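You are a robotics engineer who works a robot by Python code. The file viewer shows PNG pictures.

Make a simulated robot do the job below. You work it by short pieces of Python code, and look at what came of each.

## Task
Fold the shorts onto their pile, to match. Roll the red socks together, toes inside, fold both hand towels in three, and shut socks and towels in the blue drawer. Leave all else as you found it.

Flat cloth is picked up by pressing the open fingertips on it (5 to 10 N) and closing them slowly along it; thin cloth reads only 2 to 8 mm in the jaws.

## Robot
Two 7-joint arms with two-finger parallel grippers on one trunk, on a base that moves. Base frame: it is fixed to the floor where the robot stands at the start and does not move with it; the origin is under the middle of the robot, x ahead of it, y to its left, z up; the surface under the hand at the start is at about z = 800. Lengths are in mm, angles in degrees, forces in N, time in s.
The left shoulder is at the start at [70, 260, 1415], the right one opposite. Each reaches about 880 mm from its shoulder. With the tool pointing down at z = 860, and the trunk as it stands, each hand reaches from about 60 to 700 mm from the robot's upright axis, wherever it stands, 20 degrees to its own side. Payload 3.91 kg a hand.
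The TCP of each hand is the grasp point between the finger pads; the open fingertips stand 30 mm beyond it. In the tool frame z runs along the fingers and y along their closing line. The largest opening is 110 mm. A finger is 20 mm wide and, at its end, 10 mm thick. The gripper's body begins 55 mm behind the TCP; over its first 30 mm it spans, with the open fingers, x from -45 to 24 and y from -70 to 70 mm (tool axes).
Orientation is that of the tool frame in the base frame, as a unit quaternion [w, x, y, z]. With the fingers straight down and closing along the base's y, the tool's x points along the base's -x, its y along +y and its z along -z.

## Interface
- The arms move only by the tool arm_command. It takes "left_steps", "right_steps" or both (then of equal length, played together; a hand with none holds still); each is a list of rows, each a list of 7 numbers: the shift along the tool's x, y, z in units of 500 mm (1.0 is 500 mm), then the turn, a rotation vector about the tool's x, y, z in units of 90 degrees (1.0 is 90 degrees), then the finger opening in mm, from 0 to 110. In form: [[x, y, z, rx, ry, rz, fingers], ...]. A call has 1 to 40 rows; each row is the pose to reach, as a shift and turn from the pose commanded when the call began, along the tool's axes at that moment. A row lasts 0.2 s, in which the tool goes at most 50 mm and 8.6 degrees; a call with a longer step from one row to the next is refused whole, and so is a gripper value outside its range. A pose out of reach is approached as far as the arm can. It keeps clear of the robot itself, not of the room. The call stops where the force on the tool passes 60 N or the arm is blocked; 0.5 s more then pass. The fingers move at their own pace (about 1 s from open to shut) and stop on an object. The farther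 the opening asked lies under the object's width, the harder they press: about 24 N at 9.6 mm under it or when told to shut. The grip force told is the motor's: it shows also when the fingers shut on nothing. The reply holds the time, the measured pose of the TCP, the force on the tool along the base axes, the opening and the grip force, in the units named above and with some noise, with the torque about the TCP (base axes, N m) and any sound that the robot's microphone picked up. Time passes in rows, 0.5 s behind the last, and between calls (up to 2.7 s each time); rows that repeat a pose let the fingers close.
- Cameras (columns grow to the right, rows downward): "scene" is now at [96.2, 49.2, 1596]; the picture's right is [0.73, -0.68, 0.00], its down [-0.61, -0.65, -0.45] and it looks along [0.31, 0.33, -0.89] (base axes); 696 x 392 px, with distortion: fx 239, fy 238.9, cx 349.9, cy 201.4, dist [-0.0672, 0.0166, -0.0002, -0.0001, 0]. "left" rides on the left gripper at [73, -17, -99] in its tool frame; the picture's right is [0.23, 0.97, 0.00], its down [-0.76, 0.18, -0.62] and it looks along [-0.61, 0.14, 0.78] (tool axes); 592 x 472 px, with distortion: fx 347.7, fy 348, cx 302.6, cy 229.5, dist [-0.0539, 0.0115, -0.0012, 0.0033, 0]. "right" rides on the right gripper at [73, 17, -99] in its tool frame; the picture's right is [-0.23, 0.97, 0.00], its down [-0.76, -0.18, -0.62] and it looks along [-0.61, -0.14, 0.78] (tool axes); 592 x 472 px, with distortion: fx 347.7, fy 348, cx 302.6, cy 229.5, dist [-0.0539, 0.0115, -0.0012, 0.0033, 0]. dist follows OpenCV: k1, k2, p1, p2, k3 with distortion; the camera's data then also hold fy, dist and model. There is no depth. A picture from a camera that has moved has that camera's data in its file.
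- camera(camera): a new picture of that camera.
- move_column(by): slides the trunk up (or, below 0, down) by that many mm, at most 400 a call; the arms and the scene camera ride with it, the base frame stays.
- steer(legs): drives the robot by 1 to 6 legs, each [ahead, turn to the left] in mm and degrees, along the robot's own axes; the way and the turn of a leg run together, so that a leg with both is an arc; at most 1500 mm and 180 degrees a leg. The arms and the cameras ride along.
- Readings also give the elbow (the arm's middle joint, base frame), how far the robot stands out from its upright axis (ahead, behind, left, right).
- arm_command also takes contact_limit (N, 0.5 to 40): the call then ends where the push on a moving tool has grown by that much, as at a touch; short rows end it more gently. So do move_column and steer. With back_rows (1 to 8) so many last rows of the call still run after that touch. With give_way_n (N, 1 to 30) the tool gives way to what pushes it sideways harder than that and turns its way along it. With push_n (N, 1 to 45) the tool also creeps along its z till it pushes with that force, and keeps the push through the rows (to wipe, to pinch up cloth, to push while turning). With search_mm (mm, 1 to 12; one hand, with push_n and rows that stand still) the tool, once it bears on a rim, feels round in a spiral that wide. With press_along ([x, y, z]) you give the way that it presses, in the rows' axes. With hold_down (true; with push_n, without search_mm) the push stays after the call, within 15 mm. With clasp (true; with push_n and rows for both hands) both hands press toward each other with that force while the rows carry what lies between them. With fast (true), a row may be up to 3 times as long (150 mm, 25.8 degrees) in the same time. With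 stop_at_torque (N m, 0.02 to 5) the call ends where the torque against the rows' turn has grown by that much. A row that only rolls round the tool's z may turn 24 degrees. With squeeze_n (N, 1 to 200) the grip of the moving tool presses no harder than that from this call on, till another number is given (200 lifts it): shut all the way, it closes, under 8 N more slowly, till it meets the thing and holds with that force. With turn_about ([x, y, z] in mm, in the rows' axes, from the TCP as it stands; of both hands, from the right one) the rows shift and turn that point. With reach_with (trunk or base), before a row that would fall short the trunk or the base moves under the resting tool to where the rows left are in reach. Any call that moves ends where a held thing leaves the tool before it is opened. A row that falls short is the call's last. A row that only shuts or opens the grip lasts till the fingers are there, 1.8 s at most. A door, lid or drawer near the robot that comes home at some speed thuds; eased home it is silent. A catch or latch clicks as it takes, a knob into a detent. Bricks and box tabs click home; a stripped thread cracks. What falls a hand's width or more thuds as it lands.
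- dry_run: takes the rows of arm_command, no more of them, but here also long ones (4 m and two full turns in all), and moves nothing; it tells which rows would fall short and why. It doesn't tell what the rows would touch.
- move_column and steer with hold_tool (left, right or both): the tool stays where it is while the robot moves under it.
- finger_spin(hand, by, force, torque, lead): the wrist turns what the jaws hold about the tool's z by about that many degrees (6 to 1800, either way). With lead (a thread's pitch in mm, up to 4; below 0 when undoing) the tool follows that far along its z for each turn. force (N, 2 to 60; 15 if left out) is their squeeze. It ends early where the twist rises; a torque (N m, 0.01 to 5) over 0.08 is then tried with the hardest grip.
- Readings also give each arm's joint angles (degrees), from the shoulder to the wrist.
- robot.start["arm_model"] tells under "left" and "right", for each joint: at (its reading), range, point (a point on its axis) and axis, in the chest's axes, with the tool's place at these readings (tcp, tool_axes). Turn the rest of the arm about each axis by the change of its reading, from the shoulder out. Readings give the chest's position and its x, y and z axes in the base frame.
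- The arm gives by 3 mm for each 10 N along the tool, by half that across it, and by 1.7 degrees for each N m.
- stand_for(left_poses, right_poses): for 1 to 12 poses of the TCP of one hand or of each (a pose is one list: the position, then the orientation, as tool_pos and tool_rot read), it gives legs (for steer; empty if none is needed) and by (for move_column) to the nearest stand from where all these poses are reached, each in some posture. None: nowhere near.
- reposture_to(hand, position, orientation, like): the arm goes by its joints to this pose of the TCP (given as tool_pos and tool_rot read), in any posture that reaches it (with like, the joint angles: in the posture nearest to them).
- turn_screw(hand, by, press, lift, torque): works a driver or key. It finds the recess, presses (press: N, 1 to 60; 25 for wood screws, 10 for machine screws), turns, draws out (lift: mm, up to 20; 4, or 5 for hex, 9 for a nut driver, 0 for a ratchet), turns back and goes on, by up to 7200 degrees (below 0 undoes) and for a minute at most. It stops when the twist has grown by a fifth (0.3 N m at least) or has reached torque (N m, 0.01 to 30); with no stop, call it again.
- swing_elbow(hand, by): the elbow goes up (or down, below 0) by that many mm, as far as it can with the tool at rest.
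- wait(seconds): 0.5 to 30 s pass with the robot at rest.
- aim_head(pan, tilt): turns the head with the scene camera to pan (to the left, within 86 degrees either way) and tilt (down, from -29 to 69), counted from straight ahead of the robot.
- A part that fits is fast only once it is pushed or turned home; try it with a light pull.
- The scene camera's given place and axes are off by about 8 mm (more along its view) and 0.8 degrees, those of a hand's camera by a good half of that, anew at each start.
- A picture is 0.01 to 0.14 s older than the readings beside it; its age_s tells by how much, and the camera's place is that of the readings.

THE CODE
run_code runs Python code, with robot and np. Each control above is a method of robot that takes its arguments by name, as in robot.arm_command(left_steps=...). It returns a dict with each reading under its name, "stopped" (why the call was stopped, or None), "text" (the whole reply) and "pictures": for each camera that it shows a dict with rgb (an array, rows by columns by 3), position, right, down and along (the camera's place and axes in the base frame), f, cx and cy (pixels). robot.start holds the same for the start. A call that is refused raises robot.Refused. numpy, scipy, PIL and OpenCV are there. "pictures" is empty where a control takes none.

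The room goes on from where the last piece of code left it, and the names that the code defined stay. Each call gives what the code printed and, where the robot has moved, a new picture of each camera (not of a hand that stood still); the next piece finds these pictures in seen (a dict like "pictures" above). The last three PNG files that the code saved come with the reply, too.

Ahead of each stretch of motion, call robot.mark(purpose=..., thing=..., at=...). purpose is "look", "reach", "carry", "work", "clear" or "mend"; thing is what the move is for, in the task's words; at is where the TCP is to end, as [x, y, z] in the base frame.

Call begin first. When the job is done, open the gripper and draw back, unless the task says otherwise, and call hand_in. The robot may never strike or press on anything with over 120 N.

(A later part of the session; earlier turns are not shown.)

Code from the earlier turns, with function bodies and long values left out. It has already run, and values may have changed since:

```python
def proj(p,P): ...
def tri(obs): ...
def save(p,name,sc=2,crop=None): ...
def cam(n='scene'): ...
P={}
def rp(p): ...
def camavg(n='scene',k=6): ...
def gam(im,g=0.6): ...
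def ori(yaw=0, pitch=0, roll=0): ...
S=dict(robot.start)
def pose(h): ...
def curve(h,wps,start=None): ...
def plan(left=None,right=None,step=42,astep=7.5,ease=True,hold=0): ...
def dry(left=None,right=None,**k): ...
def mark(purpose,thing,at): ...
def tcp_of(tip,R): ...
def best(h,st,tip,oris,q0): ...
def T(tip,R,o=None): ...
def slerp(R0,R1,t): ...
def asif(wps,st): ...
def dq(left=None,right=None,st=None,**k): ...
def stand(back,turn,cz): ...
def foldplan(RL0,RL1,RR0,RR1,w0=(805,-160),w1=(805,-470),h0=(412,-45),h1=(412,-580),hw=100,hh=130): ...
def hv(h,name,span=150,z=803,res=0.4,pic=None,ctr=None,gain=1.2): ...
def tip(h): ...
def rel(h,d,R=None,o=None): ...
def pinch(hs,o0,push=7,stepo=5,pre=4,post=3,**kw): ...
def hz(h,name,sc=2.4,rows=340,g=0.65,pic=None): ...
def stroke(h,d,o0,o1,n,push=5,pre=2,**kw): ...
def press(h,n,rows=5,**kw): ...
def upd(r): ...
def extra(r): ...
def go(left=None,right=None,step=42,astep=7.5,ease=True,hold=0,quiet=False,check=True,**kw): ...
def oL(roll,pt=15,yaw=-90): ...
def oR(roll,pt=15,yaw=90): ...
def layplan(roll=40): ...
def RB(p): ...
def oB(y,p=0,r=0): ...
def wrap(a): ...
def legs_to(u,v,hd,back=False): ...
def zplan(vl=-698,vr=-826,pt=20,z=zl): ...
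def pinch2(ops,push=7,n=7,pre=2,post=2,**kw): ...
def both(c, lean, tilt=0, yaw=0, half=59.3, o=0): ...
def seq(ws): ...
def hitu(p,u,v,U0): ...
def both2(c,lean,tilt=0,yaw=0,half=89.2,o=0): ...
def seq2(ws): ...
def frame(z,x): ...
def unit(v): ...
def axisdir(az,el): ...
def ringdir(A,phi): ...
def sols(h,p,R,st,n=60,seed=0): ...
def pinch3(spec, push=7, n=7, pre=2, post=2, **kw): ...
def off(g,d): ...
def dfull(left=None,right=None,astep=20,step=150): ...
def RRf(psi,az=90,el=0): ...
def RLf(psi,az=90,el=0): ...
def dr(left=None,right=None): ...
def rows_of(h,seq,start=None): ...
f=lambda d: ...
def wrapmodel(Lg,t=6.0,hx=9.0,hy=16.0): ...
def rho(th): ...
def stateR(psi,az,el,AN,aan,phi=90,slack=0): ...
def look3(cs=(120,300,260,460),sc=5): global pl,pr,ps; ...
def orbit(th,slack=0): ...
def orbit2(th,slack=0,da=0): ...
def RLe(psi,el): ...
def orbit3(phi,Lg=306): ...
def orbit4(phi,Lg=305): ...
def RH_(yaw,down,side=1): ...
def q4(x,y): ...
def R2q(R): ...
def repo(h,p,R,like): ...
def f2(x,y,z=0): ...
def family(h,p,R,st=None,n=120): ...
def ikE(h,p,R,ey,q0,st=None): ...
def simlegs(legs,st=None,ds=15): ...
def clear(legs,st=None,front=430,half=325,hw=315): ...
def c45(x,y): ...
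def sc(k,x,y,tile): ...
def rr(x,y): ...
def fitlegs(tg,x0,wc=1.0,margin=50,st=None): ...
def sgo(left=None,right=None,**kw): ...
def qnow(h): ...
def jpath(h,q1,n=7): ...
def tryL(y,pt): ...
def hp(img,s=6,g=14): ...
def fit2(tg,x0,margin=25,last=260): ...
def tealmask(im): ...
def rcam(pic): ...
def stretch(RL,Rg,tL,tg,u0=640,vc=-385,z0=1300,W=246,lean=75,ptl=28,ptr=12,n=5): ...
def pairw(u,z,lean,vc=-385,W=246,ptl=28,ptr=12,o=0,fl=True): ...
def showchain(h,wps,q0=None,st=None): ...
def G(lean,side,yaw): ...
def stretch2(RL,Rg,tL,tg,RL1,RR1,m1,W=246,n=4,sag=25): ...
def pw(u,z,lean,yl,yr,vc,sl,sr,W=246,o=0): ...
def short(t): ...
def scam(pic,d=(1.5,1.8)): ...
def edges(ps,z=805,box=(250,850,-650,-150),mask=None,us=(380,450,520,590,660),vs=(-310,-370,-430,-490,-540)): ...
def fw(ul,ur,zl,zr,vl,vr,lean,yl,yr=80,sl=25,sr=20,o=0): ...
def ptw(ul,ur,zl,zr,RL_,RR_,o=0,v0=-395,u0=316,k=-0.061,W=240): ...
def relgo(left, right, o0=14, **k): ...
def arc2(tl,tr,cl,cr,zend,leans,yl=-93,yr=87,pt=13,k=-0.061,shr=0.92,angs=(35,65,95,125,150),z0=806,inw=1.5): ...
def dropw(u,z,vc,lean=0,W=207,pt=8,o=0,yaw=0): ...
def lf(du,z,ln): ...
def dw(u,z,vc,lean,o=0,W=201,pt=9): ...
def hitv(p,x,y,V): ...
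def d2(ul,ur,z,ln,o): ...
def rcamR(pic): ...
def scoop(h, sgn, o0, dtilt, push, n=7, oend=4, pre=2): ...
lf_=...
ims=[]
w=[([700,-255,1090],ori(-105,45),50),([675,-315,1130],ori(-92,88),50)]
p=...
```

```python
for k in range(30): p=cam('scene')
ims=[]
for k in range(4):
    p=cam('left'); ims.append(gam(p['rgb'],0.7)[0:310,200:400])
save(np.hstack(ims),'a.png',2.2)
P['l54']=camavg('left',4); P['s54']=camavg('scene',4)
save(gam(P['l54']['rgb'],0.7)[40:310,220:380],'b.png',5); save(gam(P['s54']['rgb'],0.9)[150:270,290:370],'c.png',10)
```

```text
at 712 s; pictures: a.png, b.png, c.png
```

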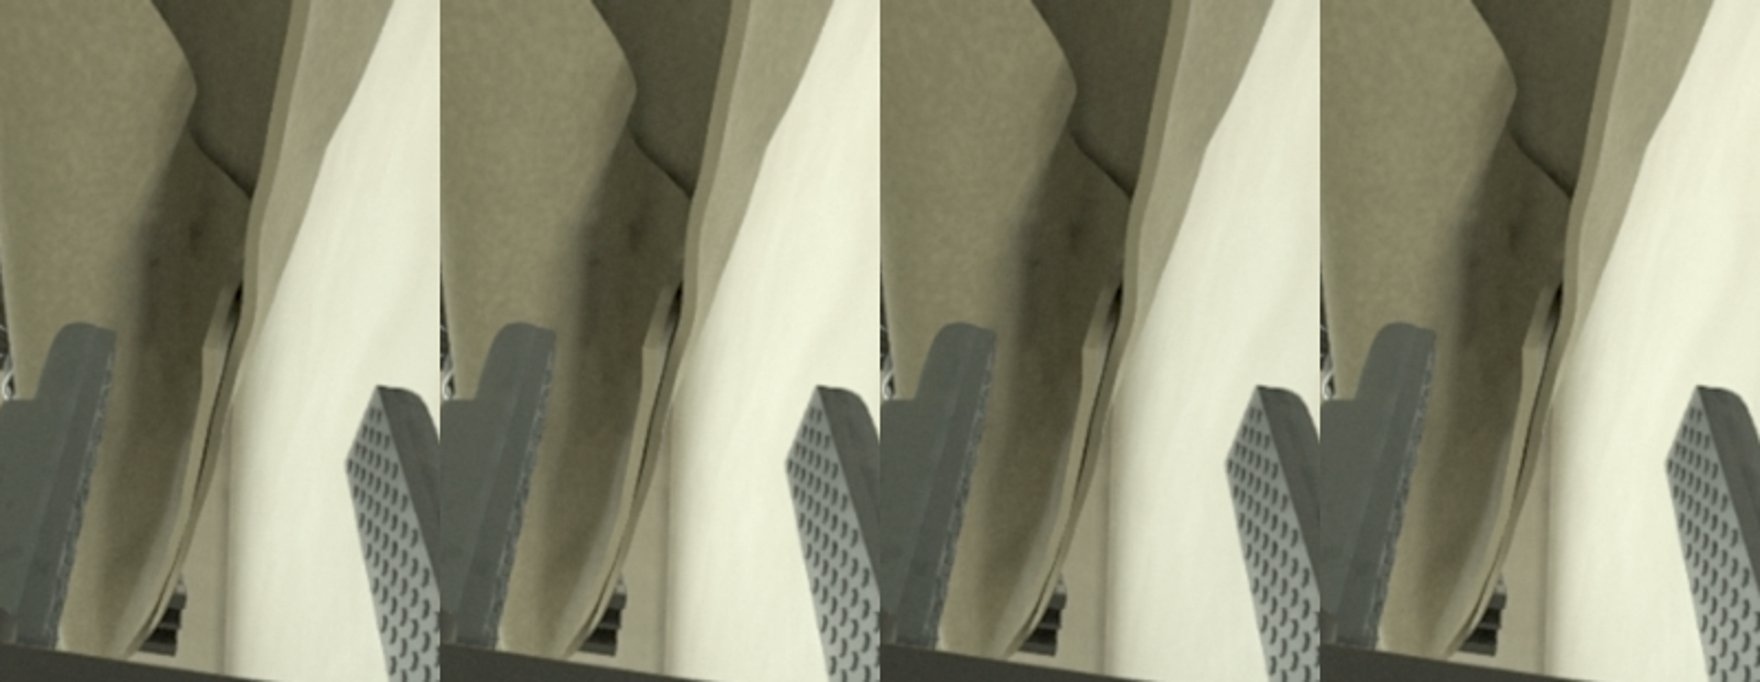

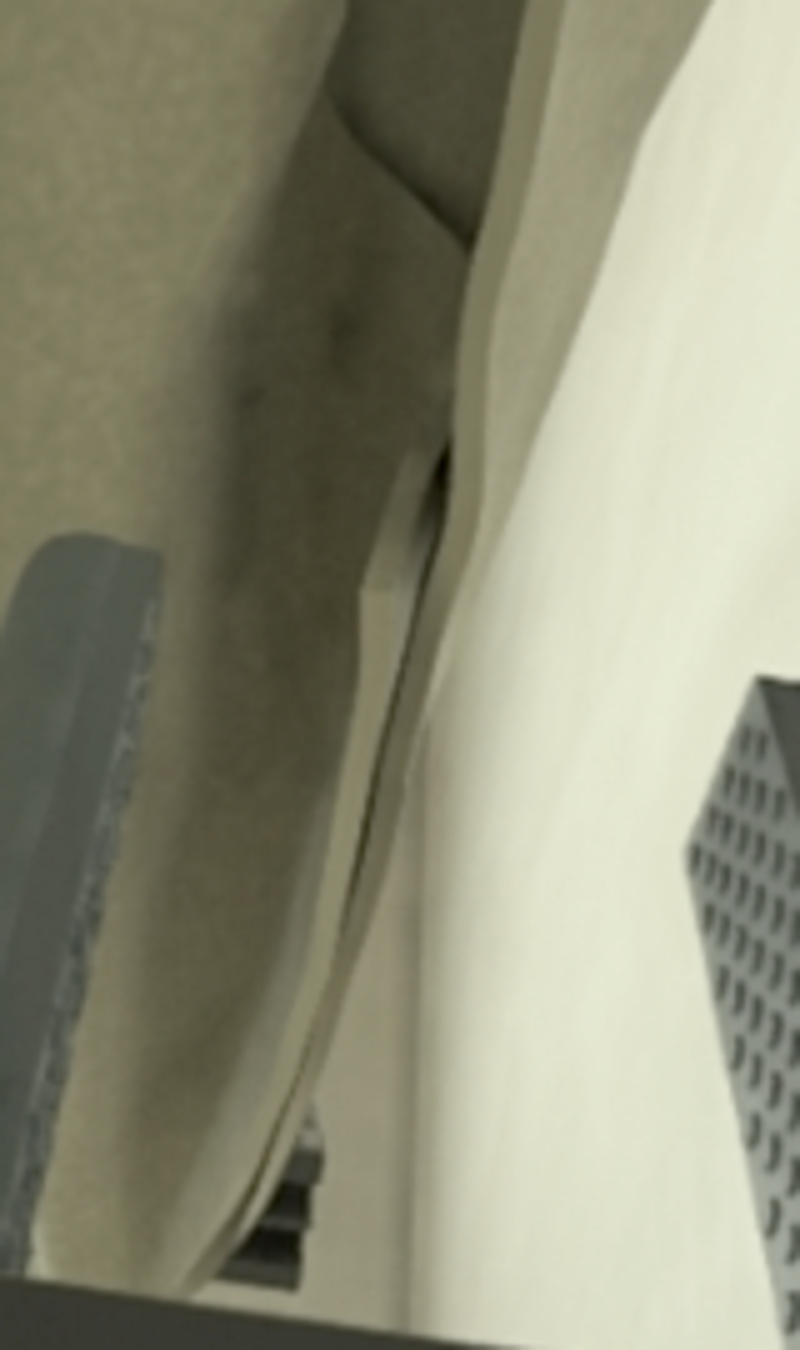

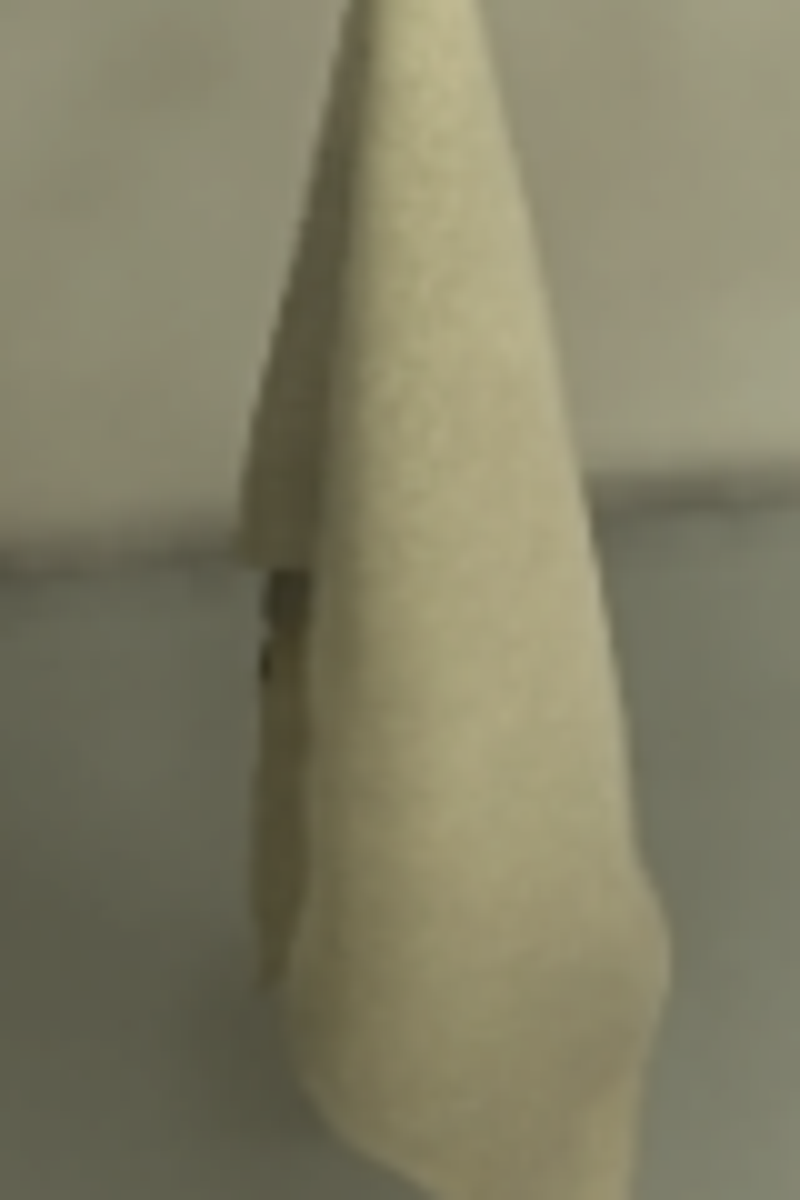

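```python
s=rp(P['s54']); L_=rp(P['l54']); t,R=pose('left'); o=S['left_opening']/2
fp=np.array([t+R@[0,sg*(o+5),30] for sg in(1,-1)]); print(fp.round(),proj(s,fp))
print('left cam finger corners',proj(L_,np.array([t+R@[10,sg*o,30] for sg in(-1,1)]+[t+R@[-10,o,30]])),'seen (252,151),(372,175.5),(357,210)')
save(gam(P['s54']['rgb'],0.9)[190:240,250:340],'a.png',14)
d=np.array([[282.6,207.6],[280.6,225.2]])-proj(s,fp); print(d)
s2=scam(P['s54'],d.mean(0))
B,e=tri([(s2,313.5,205.5),(L_,295,157.5)]); print('B',B,e,np.linalg.norm(B-tip('right')))
for spx in[(316,209),(316,213),(315.5,222),(315,232)]:
    best=min(((tri([(s2,*spx),(L_,x,y)])) for y,x in zip(np.arange(0,200,2),np.interp(np.arange(0,200,2),[0,40,90,120,140,160,180,200],[336,328,316,313.5,313,308,303,298]))),key=lambda z:z[1][0]); print(spx,best)
print('flap inner',[hitu(L_,304,131,U).round() for U in(676,680,684)])
```

```text
[[ 703. -346. 1129.]
 [ 644. -344. 1129.]] [[282.1 205.8]
 [280.1 223.3]]
left cam finger corners [[248.5 146.2]
 [364.2 170.5]
 [349.5 208.7]] seen (252,151),(372,175.5),(357,210)
[[0.5 1.8]
 [0.5 1.9]]
B [ 672.8 -430.9 1158.9] [0.5178340452234756, 0.5178340452233484] 253.16588188715386
(316, 209) (array([ 680. , -435.3, 1135.5]), [0.02142900260441963, 0.021429002605016255])
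(316, 213) (array([ 677.6, -433.7, 1122.3]), [0.0508761193967804, 0.05087611939688839])
(315.5, 222) (array([ 675.8, -428.4, 1086.1]), [0.11926875167248824, 0.11926875167257293])
(315, 232) (array([ 668.7, -422.8, 1061.4]), [6.949112699469321, 6.949112699469321])
flap inner [array([ 676., -449., 1147.]), array([ 680., -516., 1171.]), array([ 684., -583., 1196.])]
at 712 s; pictures: a.png
```

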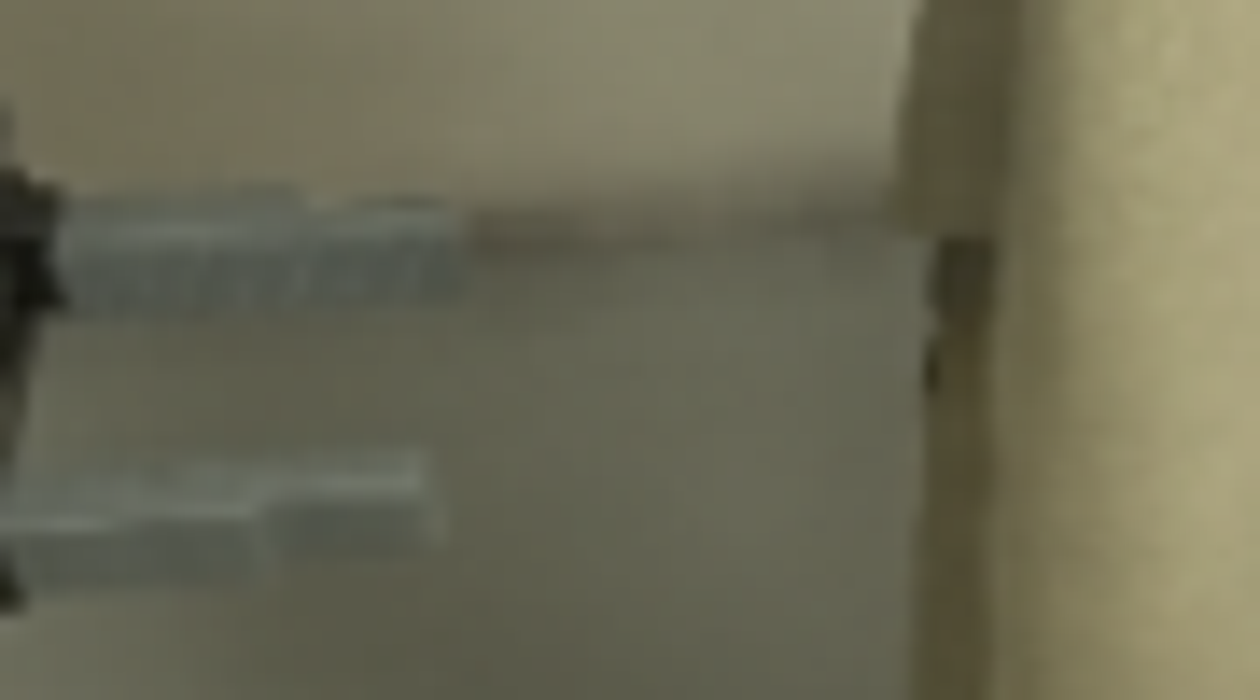

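```python
Rb=ori(-92,88)
sgo([T([662,-424,1164],Rb,30)],None,step=26,quiet=True); print(tip('left'),S['left_opening'])
def lk(nm):
    P['l'+nm]=camavg('left',3); P['s'+nm]=camavg('scene',3)
    save(gam(P['l'+nm]['rgb'],0.7)[60:310,210:410],'a.png',5); save(gam(P['s'+nm]['rgb'],0.8)[180:235,275:345],'b.png',14)
lk('55')
```

```text
[ 661.9 -424.9 1163.5] 29.7
at 713 s; pictures: scene, left, a.png, b.png
```

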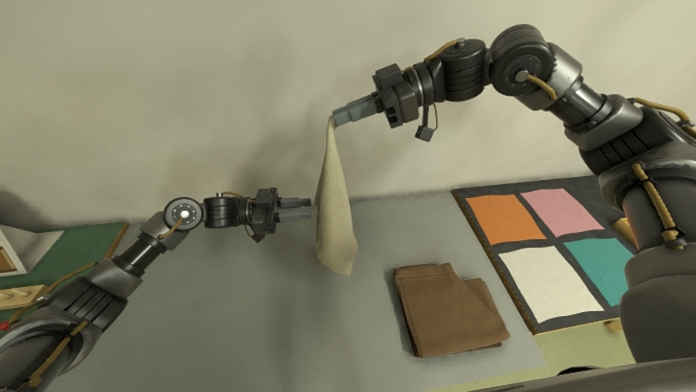

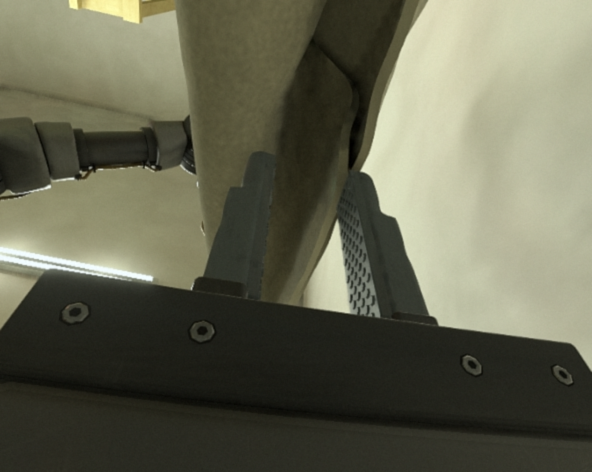

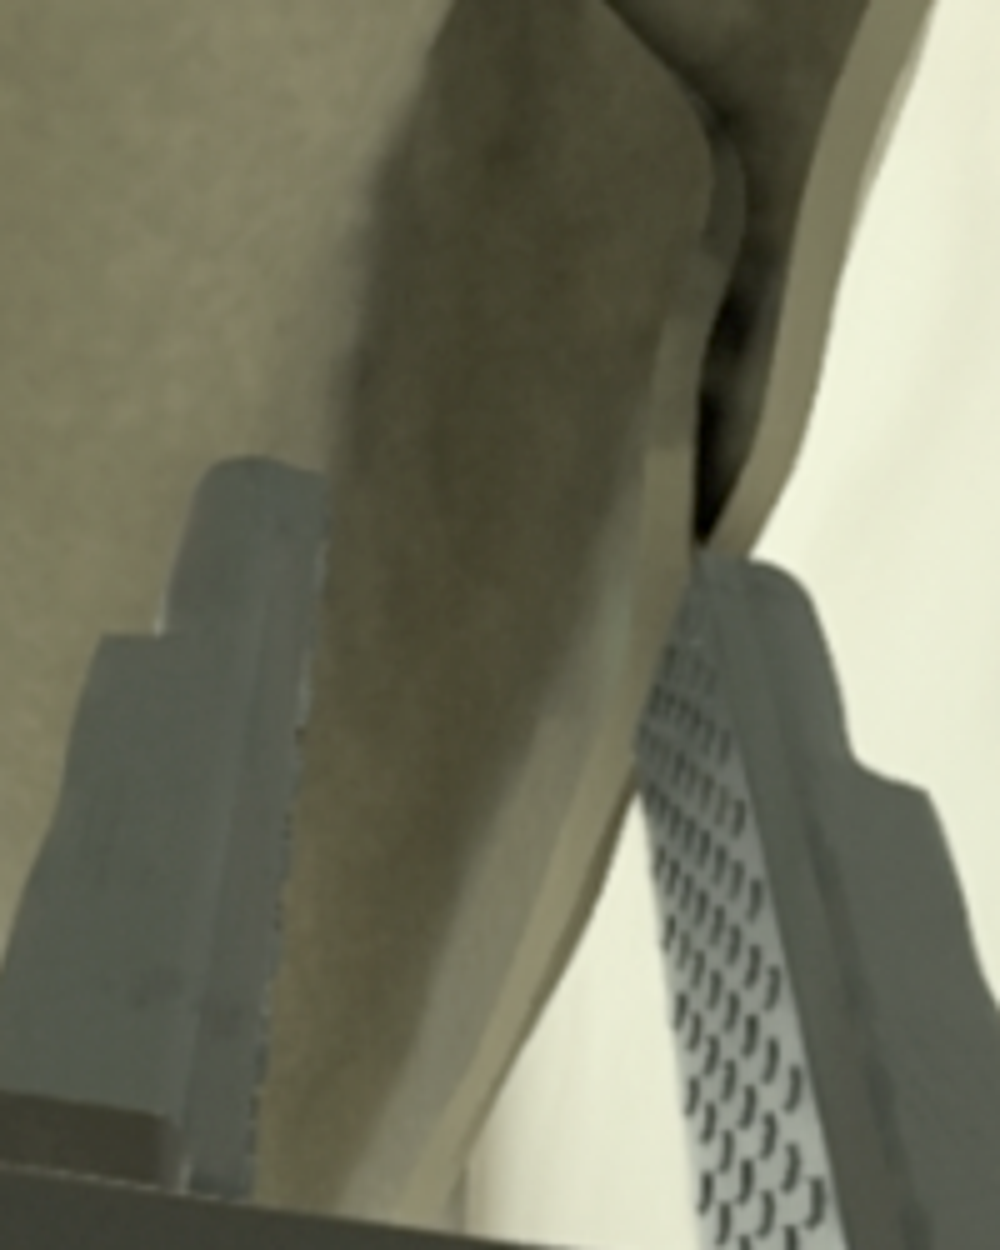

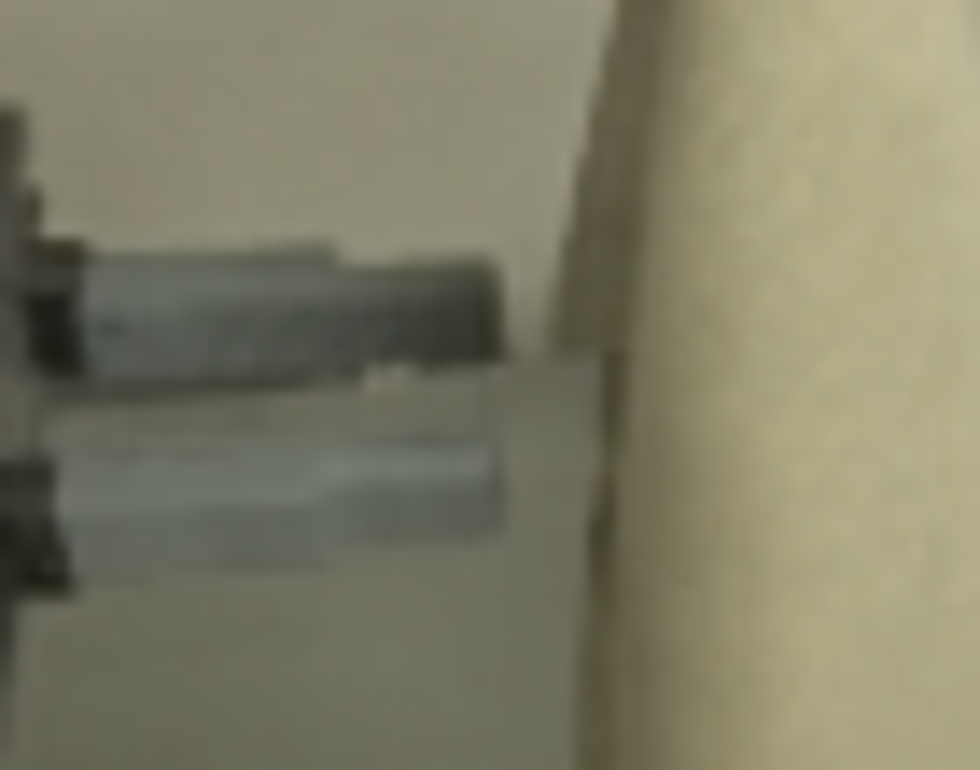

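```python
ims=[]
for k in range(6):
    p=cam('left'); ims.append(gam(p['rgb'],0.6)[100:240,310:390])
save(np.hstack(ims),'a.png',3.6)
def lcam(pic):
    q=rp(pic); q['position']=q['position']+pose('left')[1]@np.array([-1.2,-2.2,0.]); return q
t,R=pose('left'); o=S['left_opening']/2; L_=lcam(P['l55'])
print(proj(L_,np.array([t+R@[10,sg*o,30] for sg in(-1,1)]+[t+R@[-10,o,30]])),'seen (276,155),(349,170.5),(337,209)')
s2=scam(P['s55'],d.mean(0)); print(proj(s2,np.array([t+R@[0,sg*(o+5),30] for sg in(1,-1)])),'seen (310.3,201.7),(310.2,214.6)')
print(tri([(s2,313.8,204.8),(L_,343.5,149.5)]))
```

```text
[[278.1 149.6]
 [348.8 164.6]
 [335.  203.6]] seen (276,155),(349,170.5),(337,209)
[[310.8 201.8]
 [310.7 213.7]] seen (310.3,201.7),(310.2,214.6)
(array([ 676.3, -433.1, 1153. ]), [2.8074547661102396, 2.8074547661103475])
at 713 s; pictures: a.png
```

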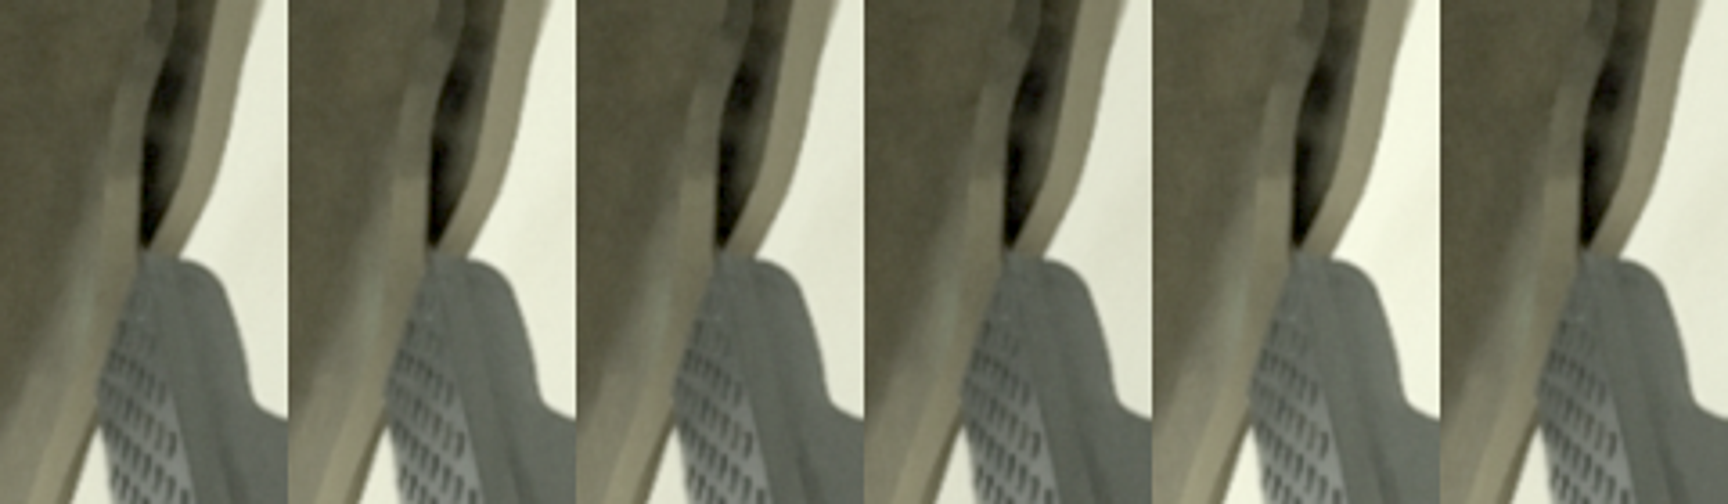

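```python
sq=[T([673,-429,1161],Rb,22),T([673,-436,1161],Rb,20),T([672,-441,1161],Rb,20),T([667,-444,1161],Rb,20),T([662,-448,1161],Rb,20),T([660,-452,1161],Rb,20)]
r=upd(robot.arm_command(left_steps=rows_of('left',sq))); S['left_cmd_open']=20; print(tip('left'),S['left_opening'])
lk('56')
```

```text
[ 660.3 -450.8 1160.9] 19.7
at 717 s; pictures: scene, left, a.png, b.png
```

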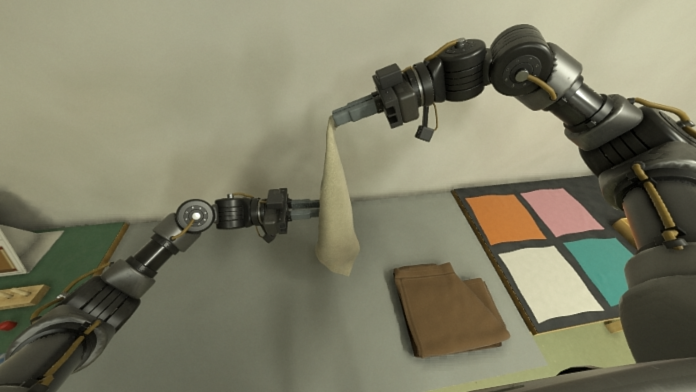

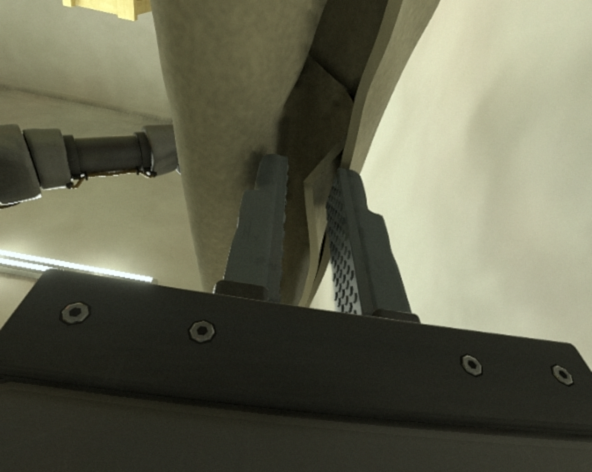

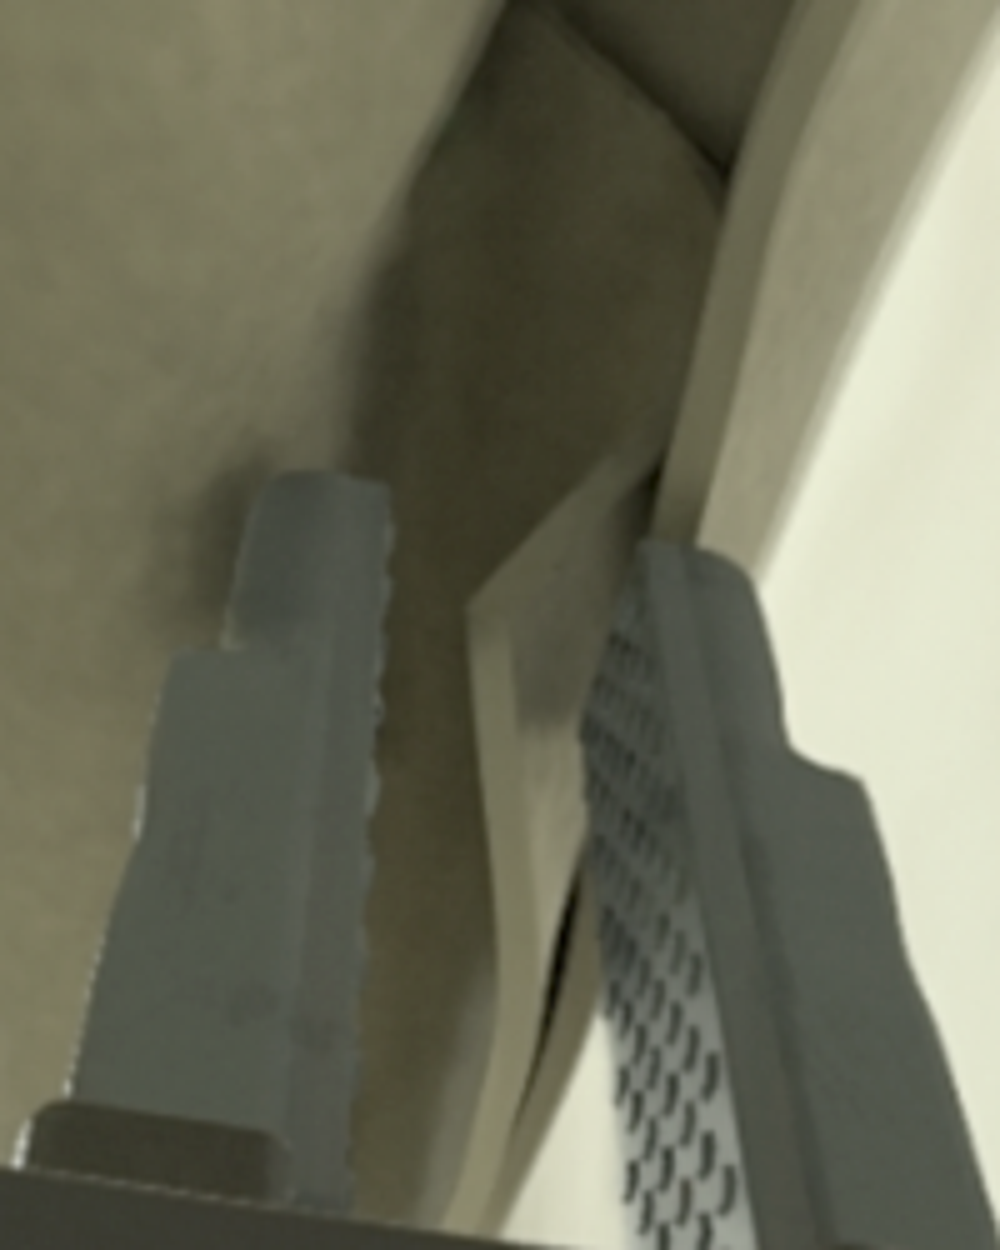

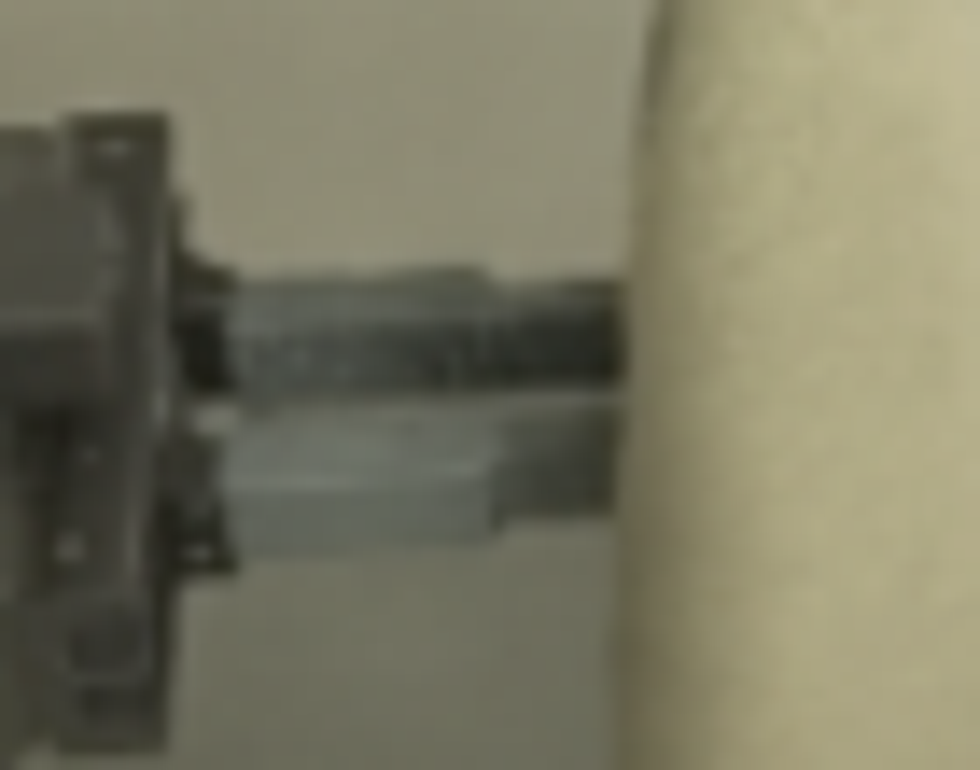

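```python
p0,R0=pose('left'); y=R0[:,1]
sq=[(p0+y*7*f+[0,0,-2*f],R0,20*(1-f)) for f in(0.33,0.66,1)]; sq.append(sq[-1])
r=upd(robot.arm_command(left_steps=rows_of('left',sq))); S['left_cmd_open']=0; print(tip('left'),S['left_opening'],S['left_grasp_force'])
lk('57')
```

```text
[ 667.3 -451.3 1159.1] 2.7 9.4
at 719 s; pictures: scene, left, a.png, b.png
```

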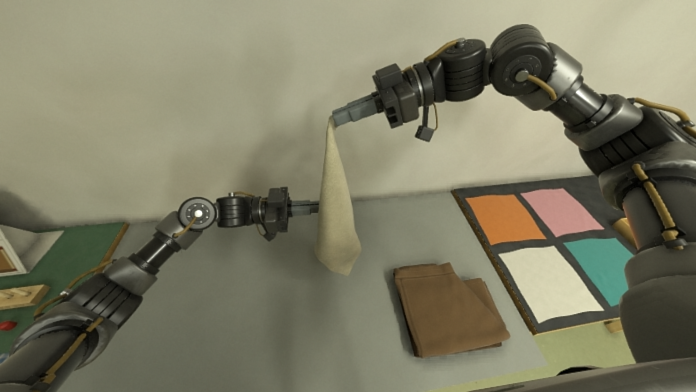

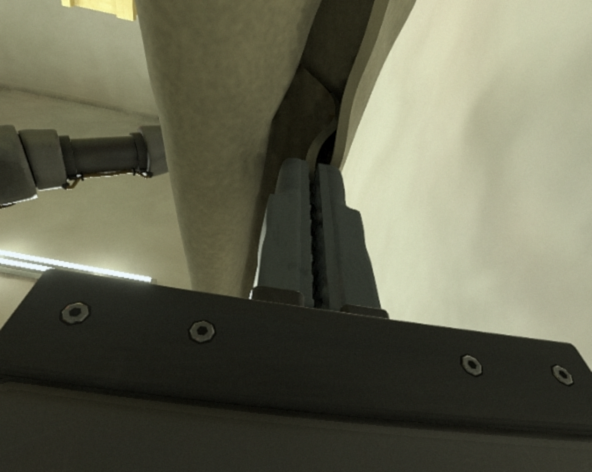

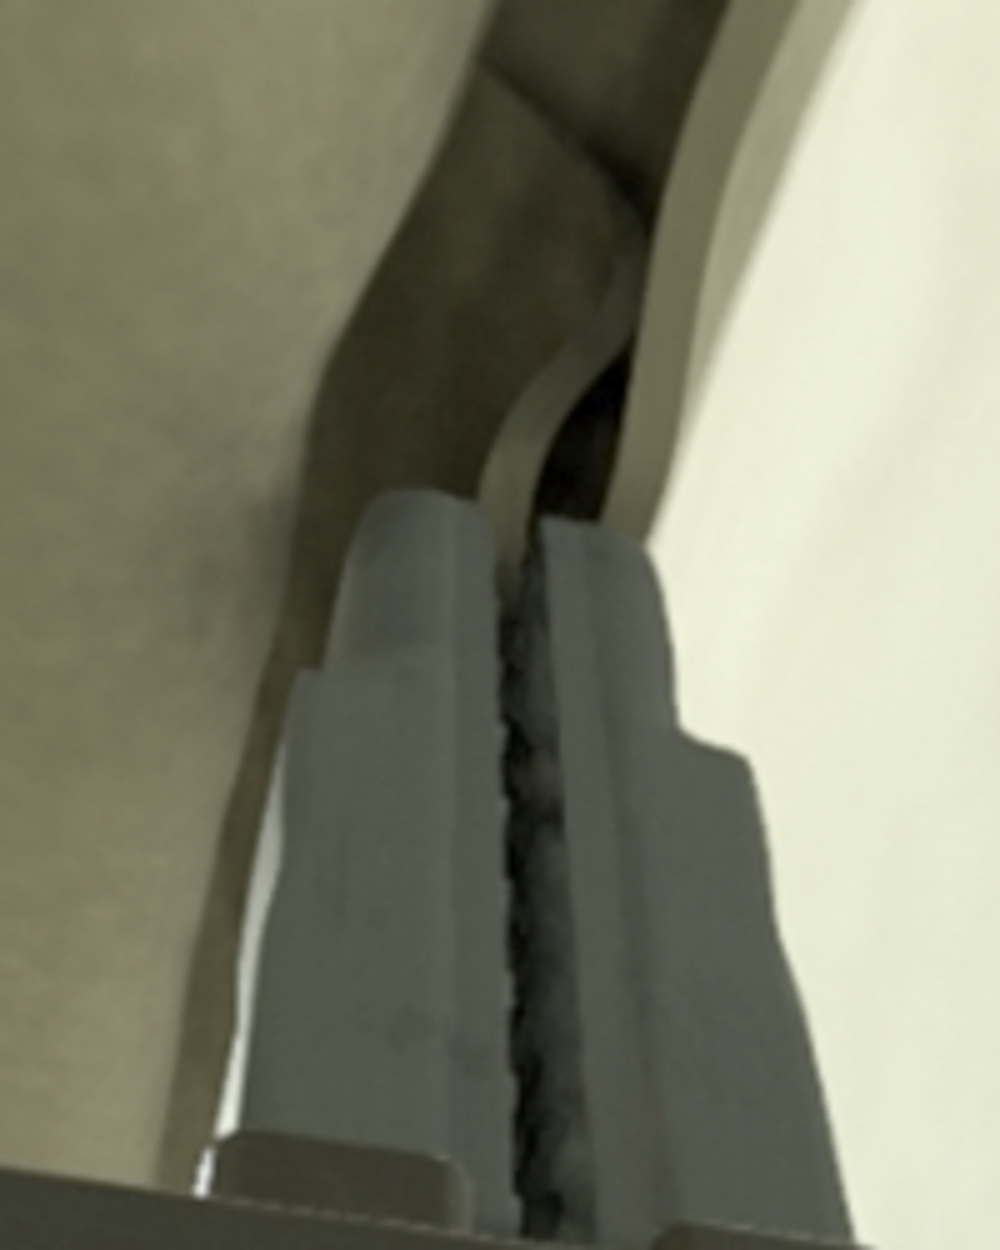

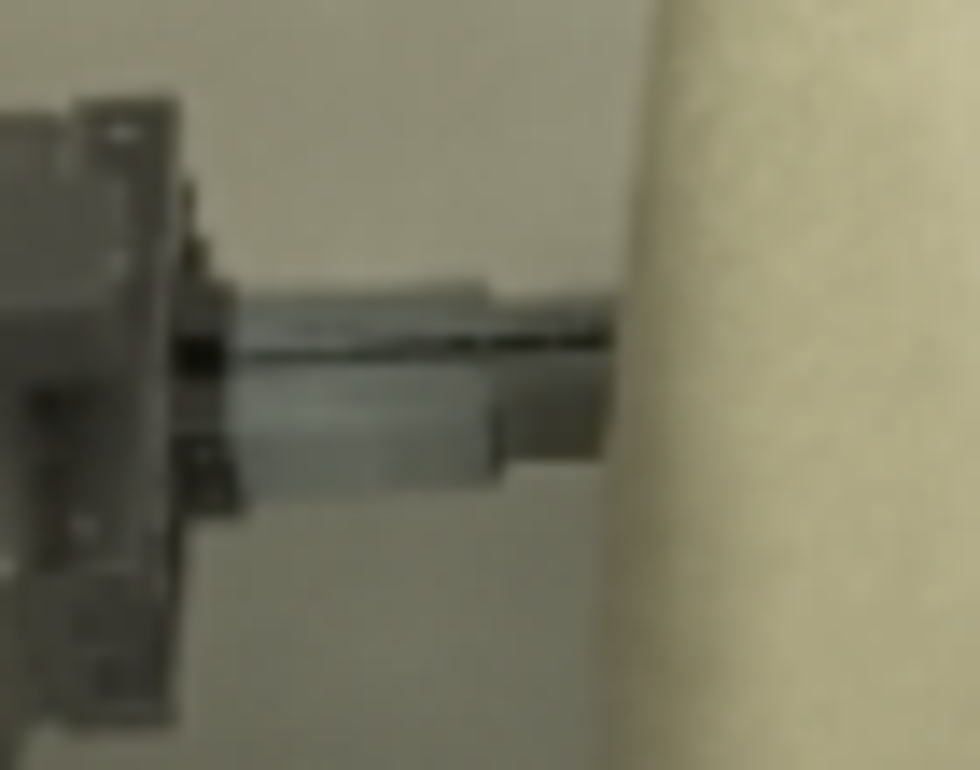

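```python
pL,RL=pose('left'); tL=tip('left'); Rg=pose('right')[1]; tg=tip('right'); print(tL,tg,np.linalg.norm(tL-tg))
def sw(u,z,lean,vc=-412,W=250,pl=20,pr=25,o=0): return T([u,vc+W/2,z],oL(lean,pl),o),T([u,vc-W/2,z],oR(lean,pr),o)
for ln0,u0 in[(55,740),(65,750),(45,740)]:
    a,b=sw(u0,1300,ln0)
    L,Rr=stretch2(RL,Rg,tL,tg,a[1],b[1],[u0,-412,1300],W=250,sag=20)
    lay=[sw(u,z,l) for u,z,l in[(770,1275,ln0),(700,1225,ln0-3),(590,1110,46),(470,985,32),(350,865,16)]]
    fo=[sw(u,z,l) for u,z,l in[(375,900,14),(430,925,8),(505,888,-3),(555,830,-14)]]
    print(ln0,u0,short(dq(L,Rr)),'||',short(dq(L+[a for a,b in lay],Rr+[b for a,b in lay])),'||',short(dq(L+[a for a,b in lay+fo],Rr+[b for a,b in lay+fo])))
```

```text
[ 667.3 -451.3 1159.1] [ 651.  -492.  1403.4] 248.21641348253317
55 740 OK /13 || OK /28 || OK /34
65 750 OK /14 || OK /28 || OK /35
45 740 OK /12 || OK /27 || OK /34
at 719 s; pictures: scene
```

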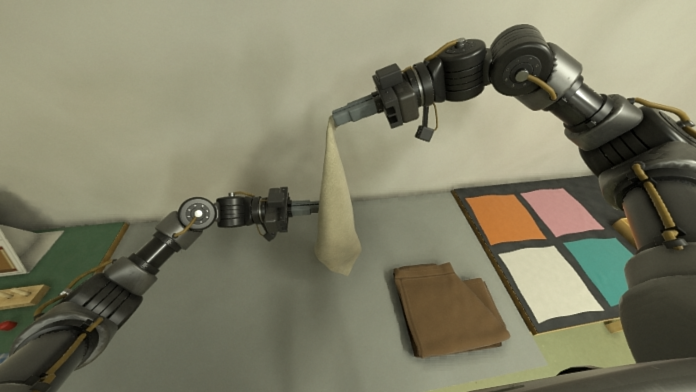

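```python
a,b=sw(750,1300,55,W=248)
L,Rr=stretch2(RL,Rg,tL,tg,a[1],b[1],[750,-412,1300],W=248,sag=20)
mark('work','hand towels',L[-1][0])
sgo(L,Rr,step=28,astep=6)
ims=[]
for k in range(14):
    p=cam('scene')
    if k>9: ims.append(gam(p['rgb'],0.9)[120:270,245:375])
save(np.hstack(ims),'a.png',3); P['s58']=p
```

```text
left [ 727.5 -278.9 1316.6] ypr [-106.6   11.4   56.3] open 2.7 grip 9.0 F [0.4 0.4 0.1] elb [ 497.   39. 1392.] q [ 84.  42. -64. 122. -73. -36.  56.]
right [ 728.1 -548.6 1315.7] ypr [110.9  14.1 -57.7] open 2.5 grip 18.8 F [ 0.8 -0.8 -1.6] elb [ 526. -903. 1445.] q [ 96.  34. -84. 119. -58. -38.  61.]
base (np.float64(127.5), np.float64(-458.2), -0.2, 1409.6) t 722.8
left joints allow a turn about the tool's z of: [230.0, -110.0]
right joints allow a turn about the tool's z of: [110.0, -240.0]
at 726 s; pictures: scene, right, left, a.png
```

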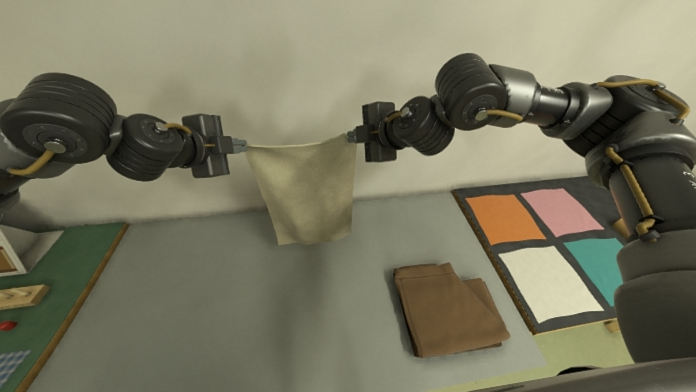

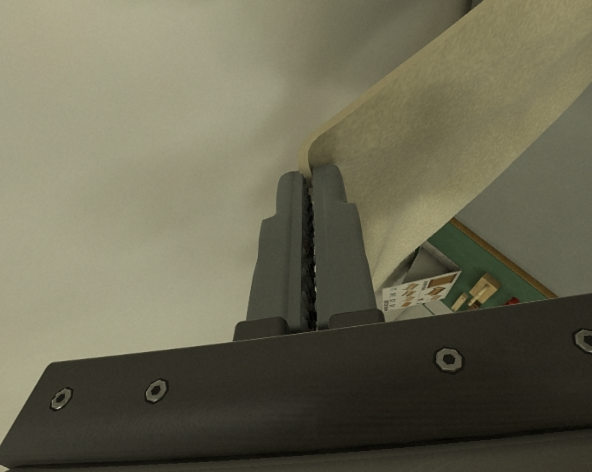

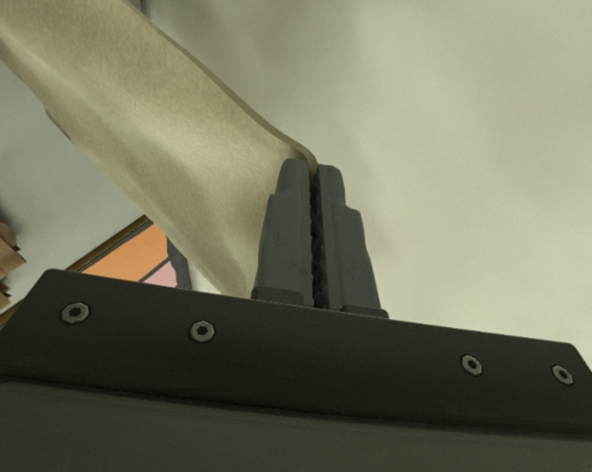

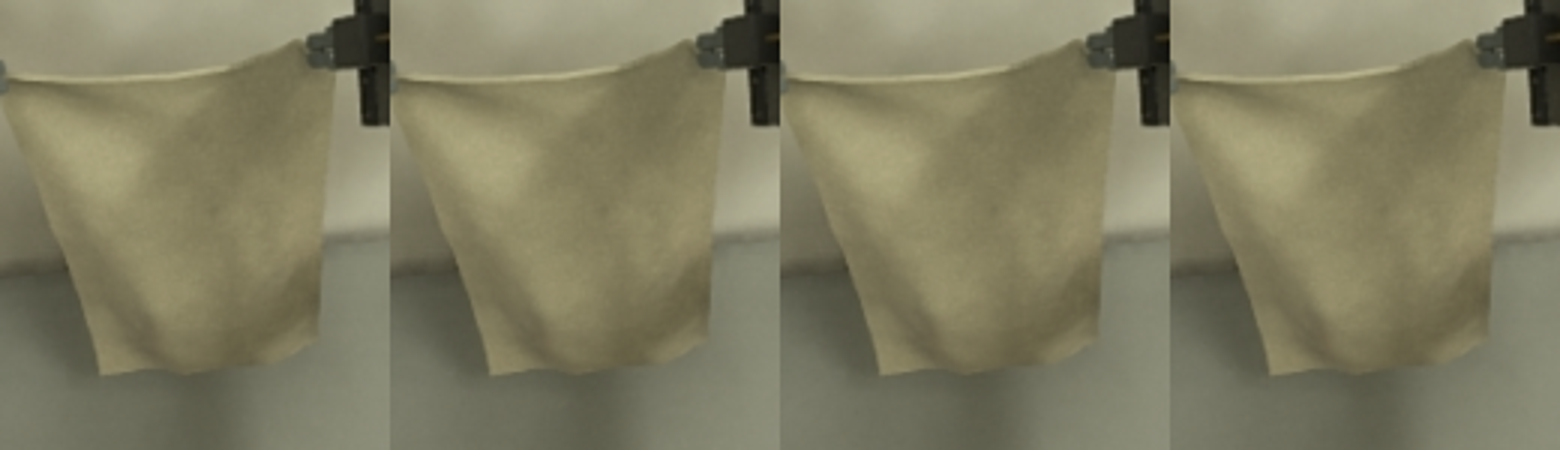

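```python
s2=scam(P['s58'],d.mean(0))
for px in[(278,245),(307,244),(349,233)]: print([hitu(s2,*px,U).round() for U in(740,755,770)])
lay=[sw(u,z,l,W=255) for u,z,l in[(800,1272,55),(760,1250,54),(700,1218,52),(585,1105,46),(465,980,32),(342,858,16)]]
print(short(dq([a for a,b in lay],[b for a,b in lay])))
```

```text
[array([ 740., -280.,  899.]), array([ 755., -274.,  876.]), array([ 770., -268.,  854.])]
[array([ 740., -379.,  884.]), array([ 755., -376.,  861.]), array([ 770., -373.,  838.])]
[array([ 740., -530.,  922.]), array([ 755., -532.,  901.]), array([ 770., -534.,  879.])]
OK /17
at 726 s; pictures: scene
```

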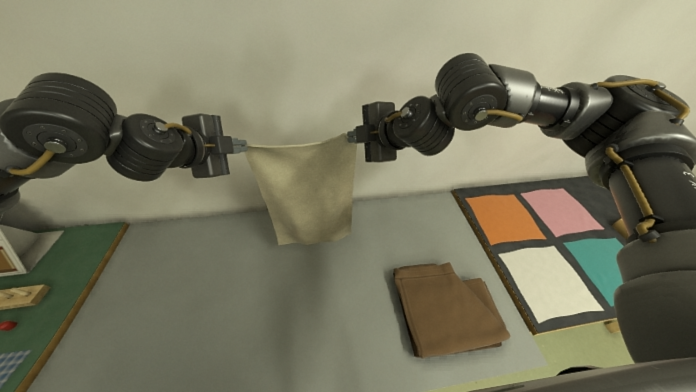

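```python
lay=[sw(u,z,l,W=255) for u,z,l in[(795,1262,55),(755,1236,54),(695,1202,52),(570,1095,45),(450,990,33),(330,900,18)]]
fo=[sw(u,z,l,W=255) for u,z,l in[(385,925,12),(440,925,6),(505,888,-3),(555,830,-14)]]
print(short(dq([a for a,b in lay+fo],[b for a,b in lay+fo])))
mark('work','hand towels',lay[-1][0][0])
sgo([a for a,b in lay],[b for a,b in lay],step=32)
look3((225,392,220,420),6)
```

```text
left  10, 11 (row 10: joint 4 at its end ;  10.0 mm and 1.0 ) | right  17, 18, 19, 20, 21, 22, 23, 24 (row 17: joint 3, 5 at its end ;  5.0 mm and 3.0 ) /24
Traceback (most recent call last):
  File "code246", line 5, in <module>
    sgo([a for a,b in lay],[b for a,b in lay],step=32)
    ~~~^^^^^^^^^^^^^^^^^^^^^^^^^^^^^^^^^^^^^^^^^^^^^^^
  File "code171", line 4, in sgo
    if not t.startswith('OK'): raise RuntimeError('dry run: '+t)
                               ^^^^^^^^^^^^^^^^^^^^^^^^^^^^^^^^^
RuntimeError: dry run: left hand : row 13, 14 (row 13: joint 4 at its end (1 is at the shoulder); short by 22.0 mm and 2.0 degrees) /21
at 726 s; pictures: scene
```

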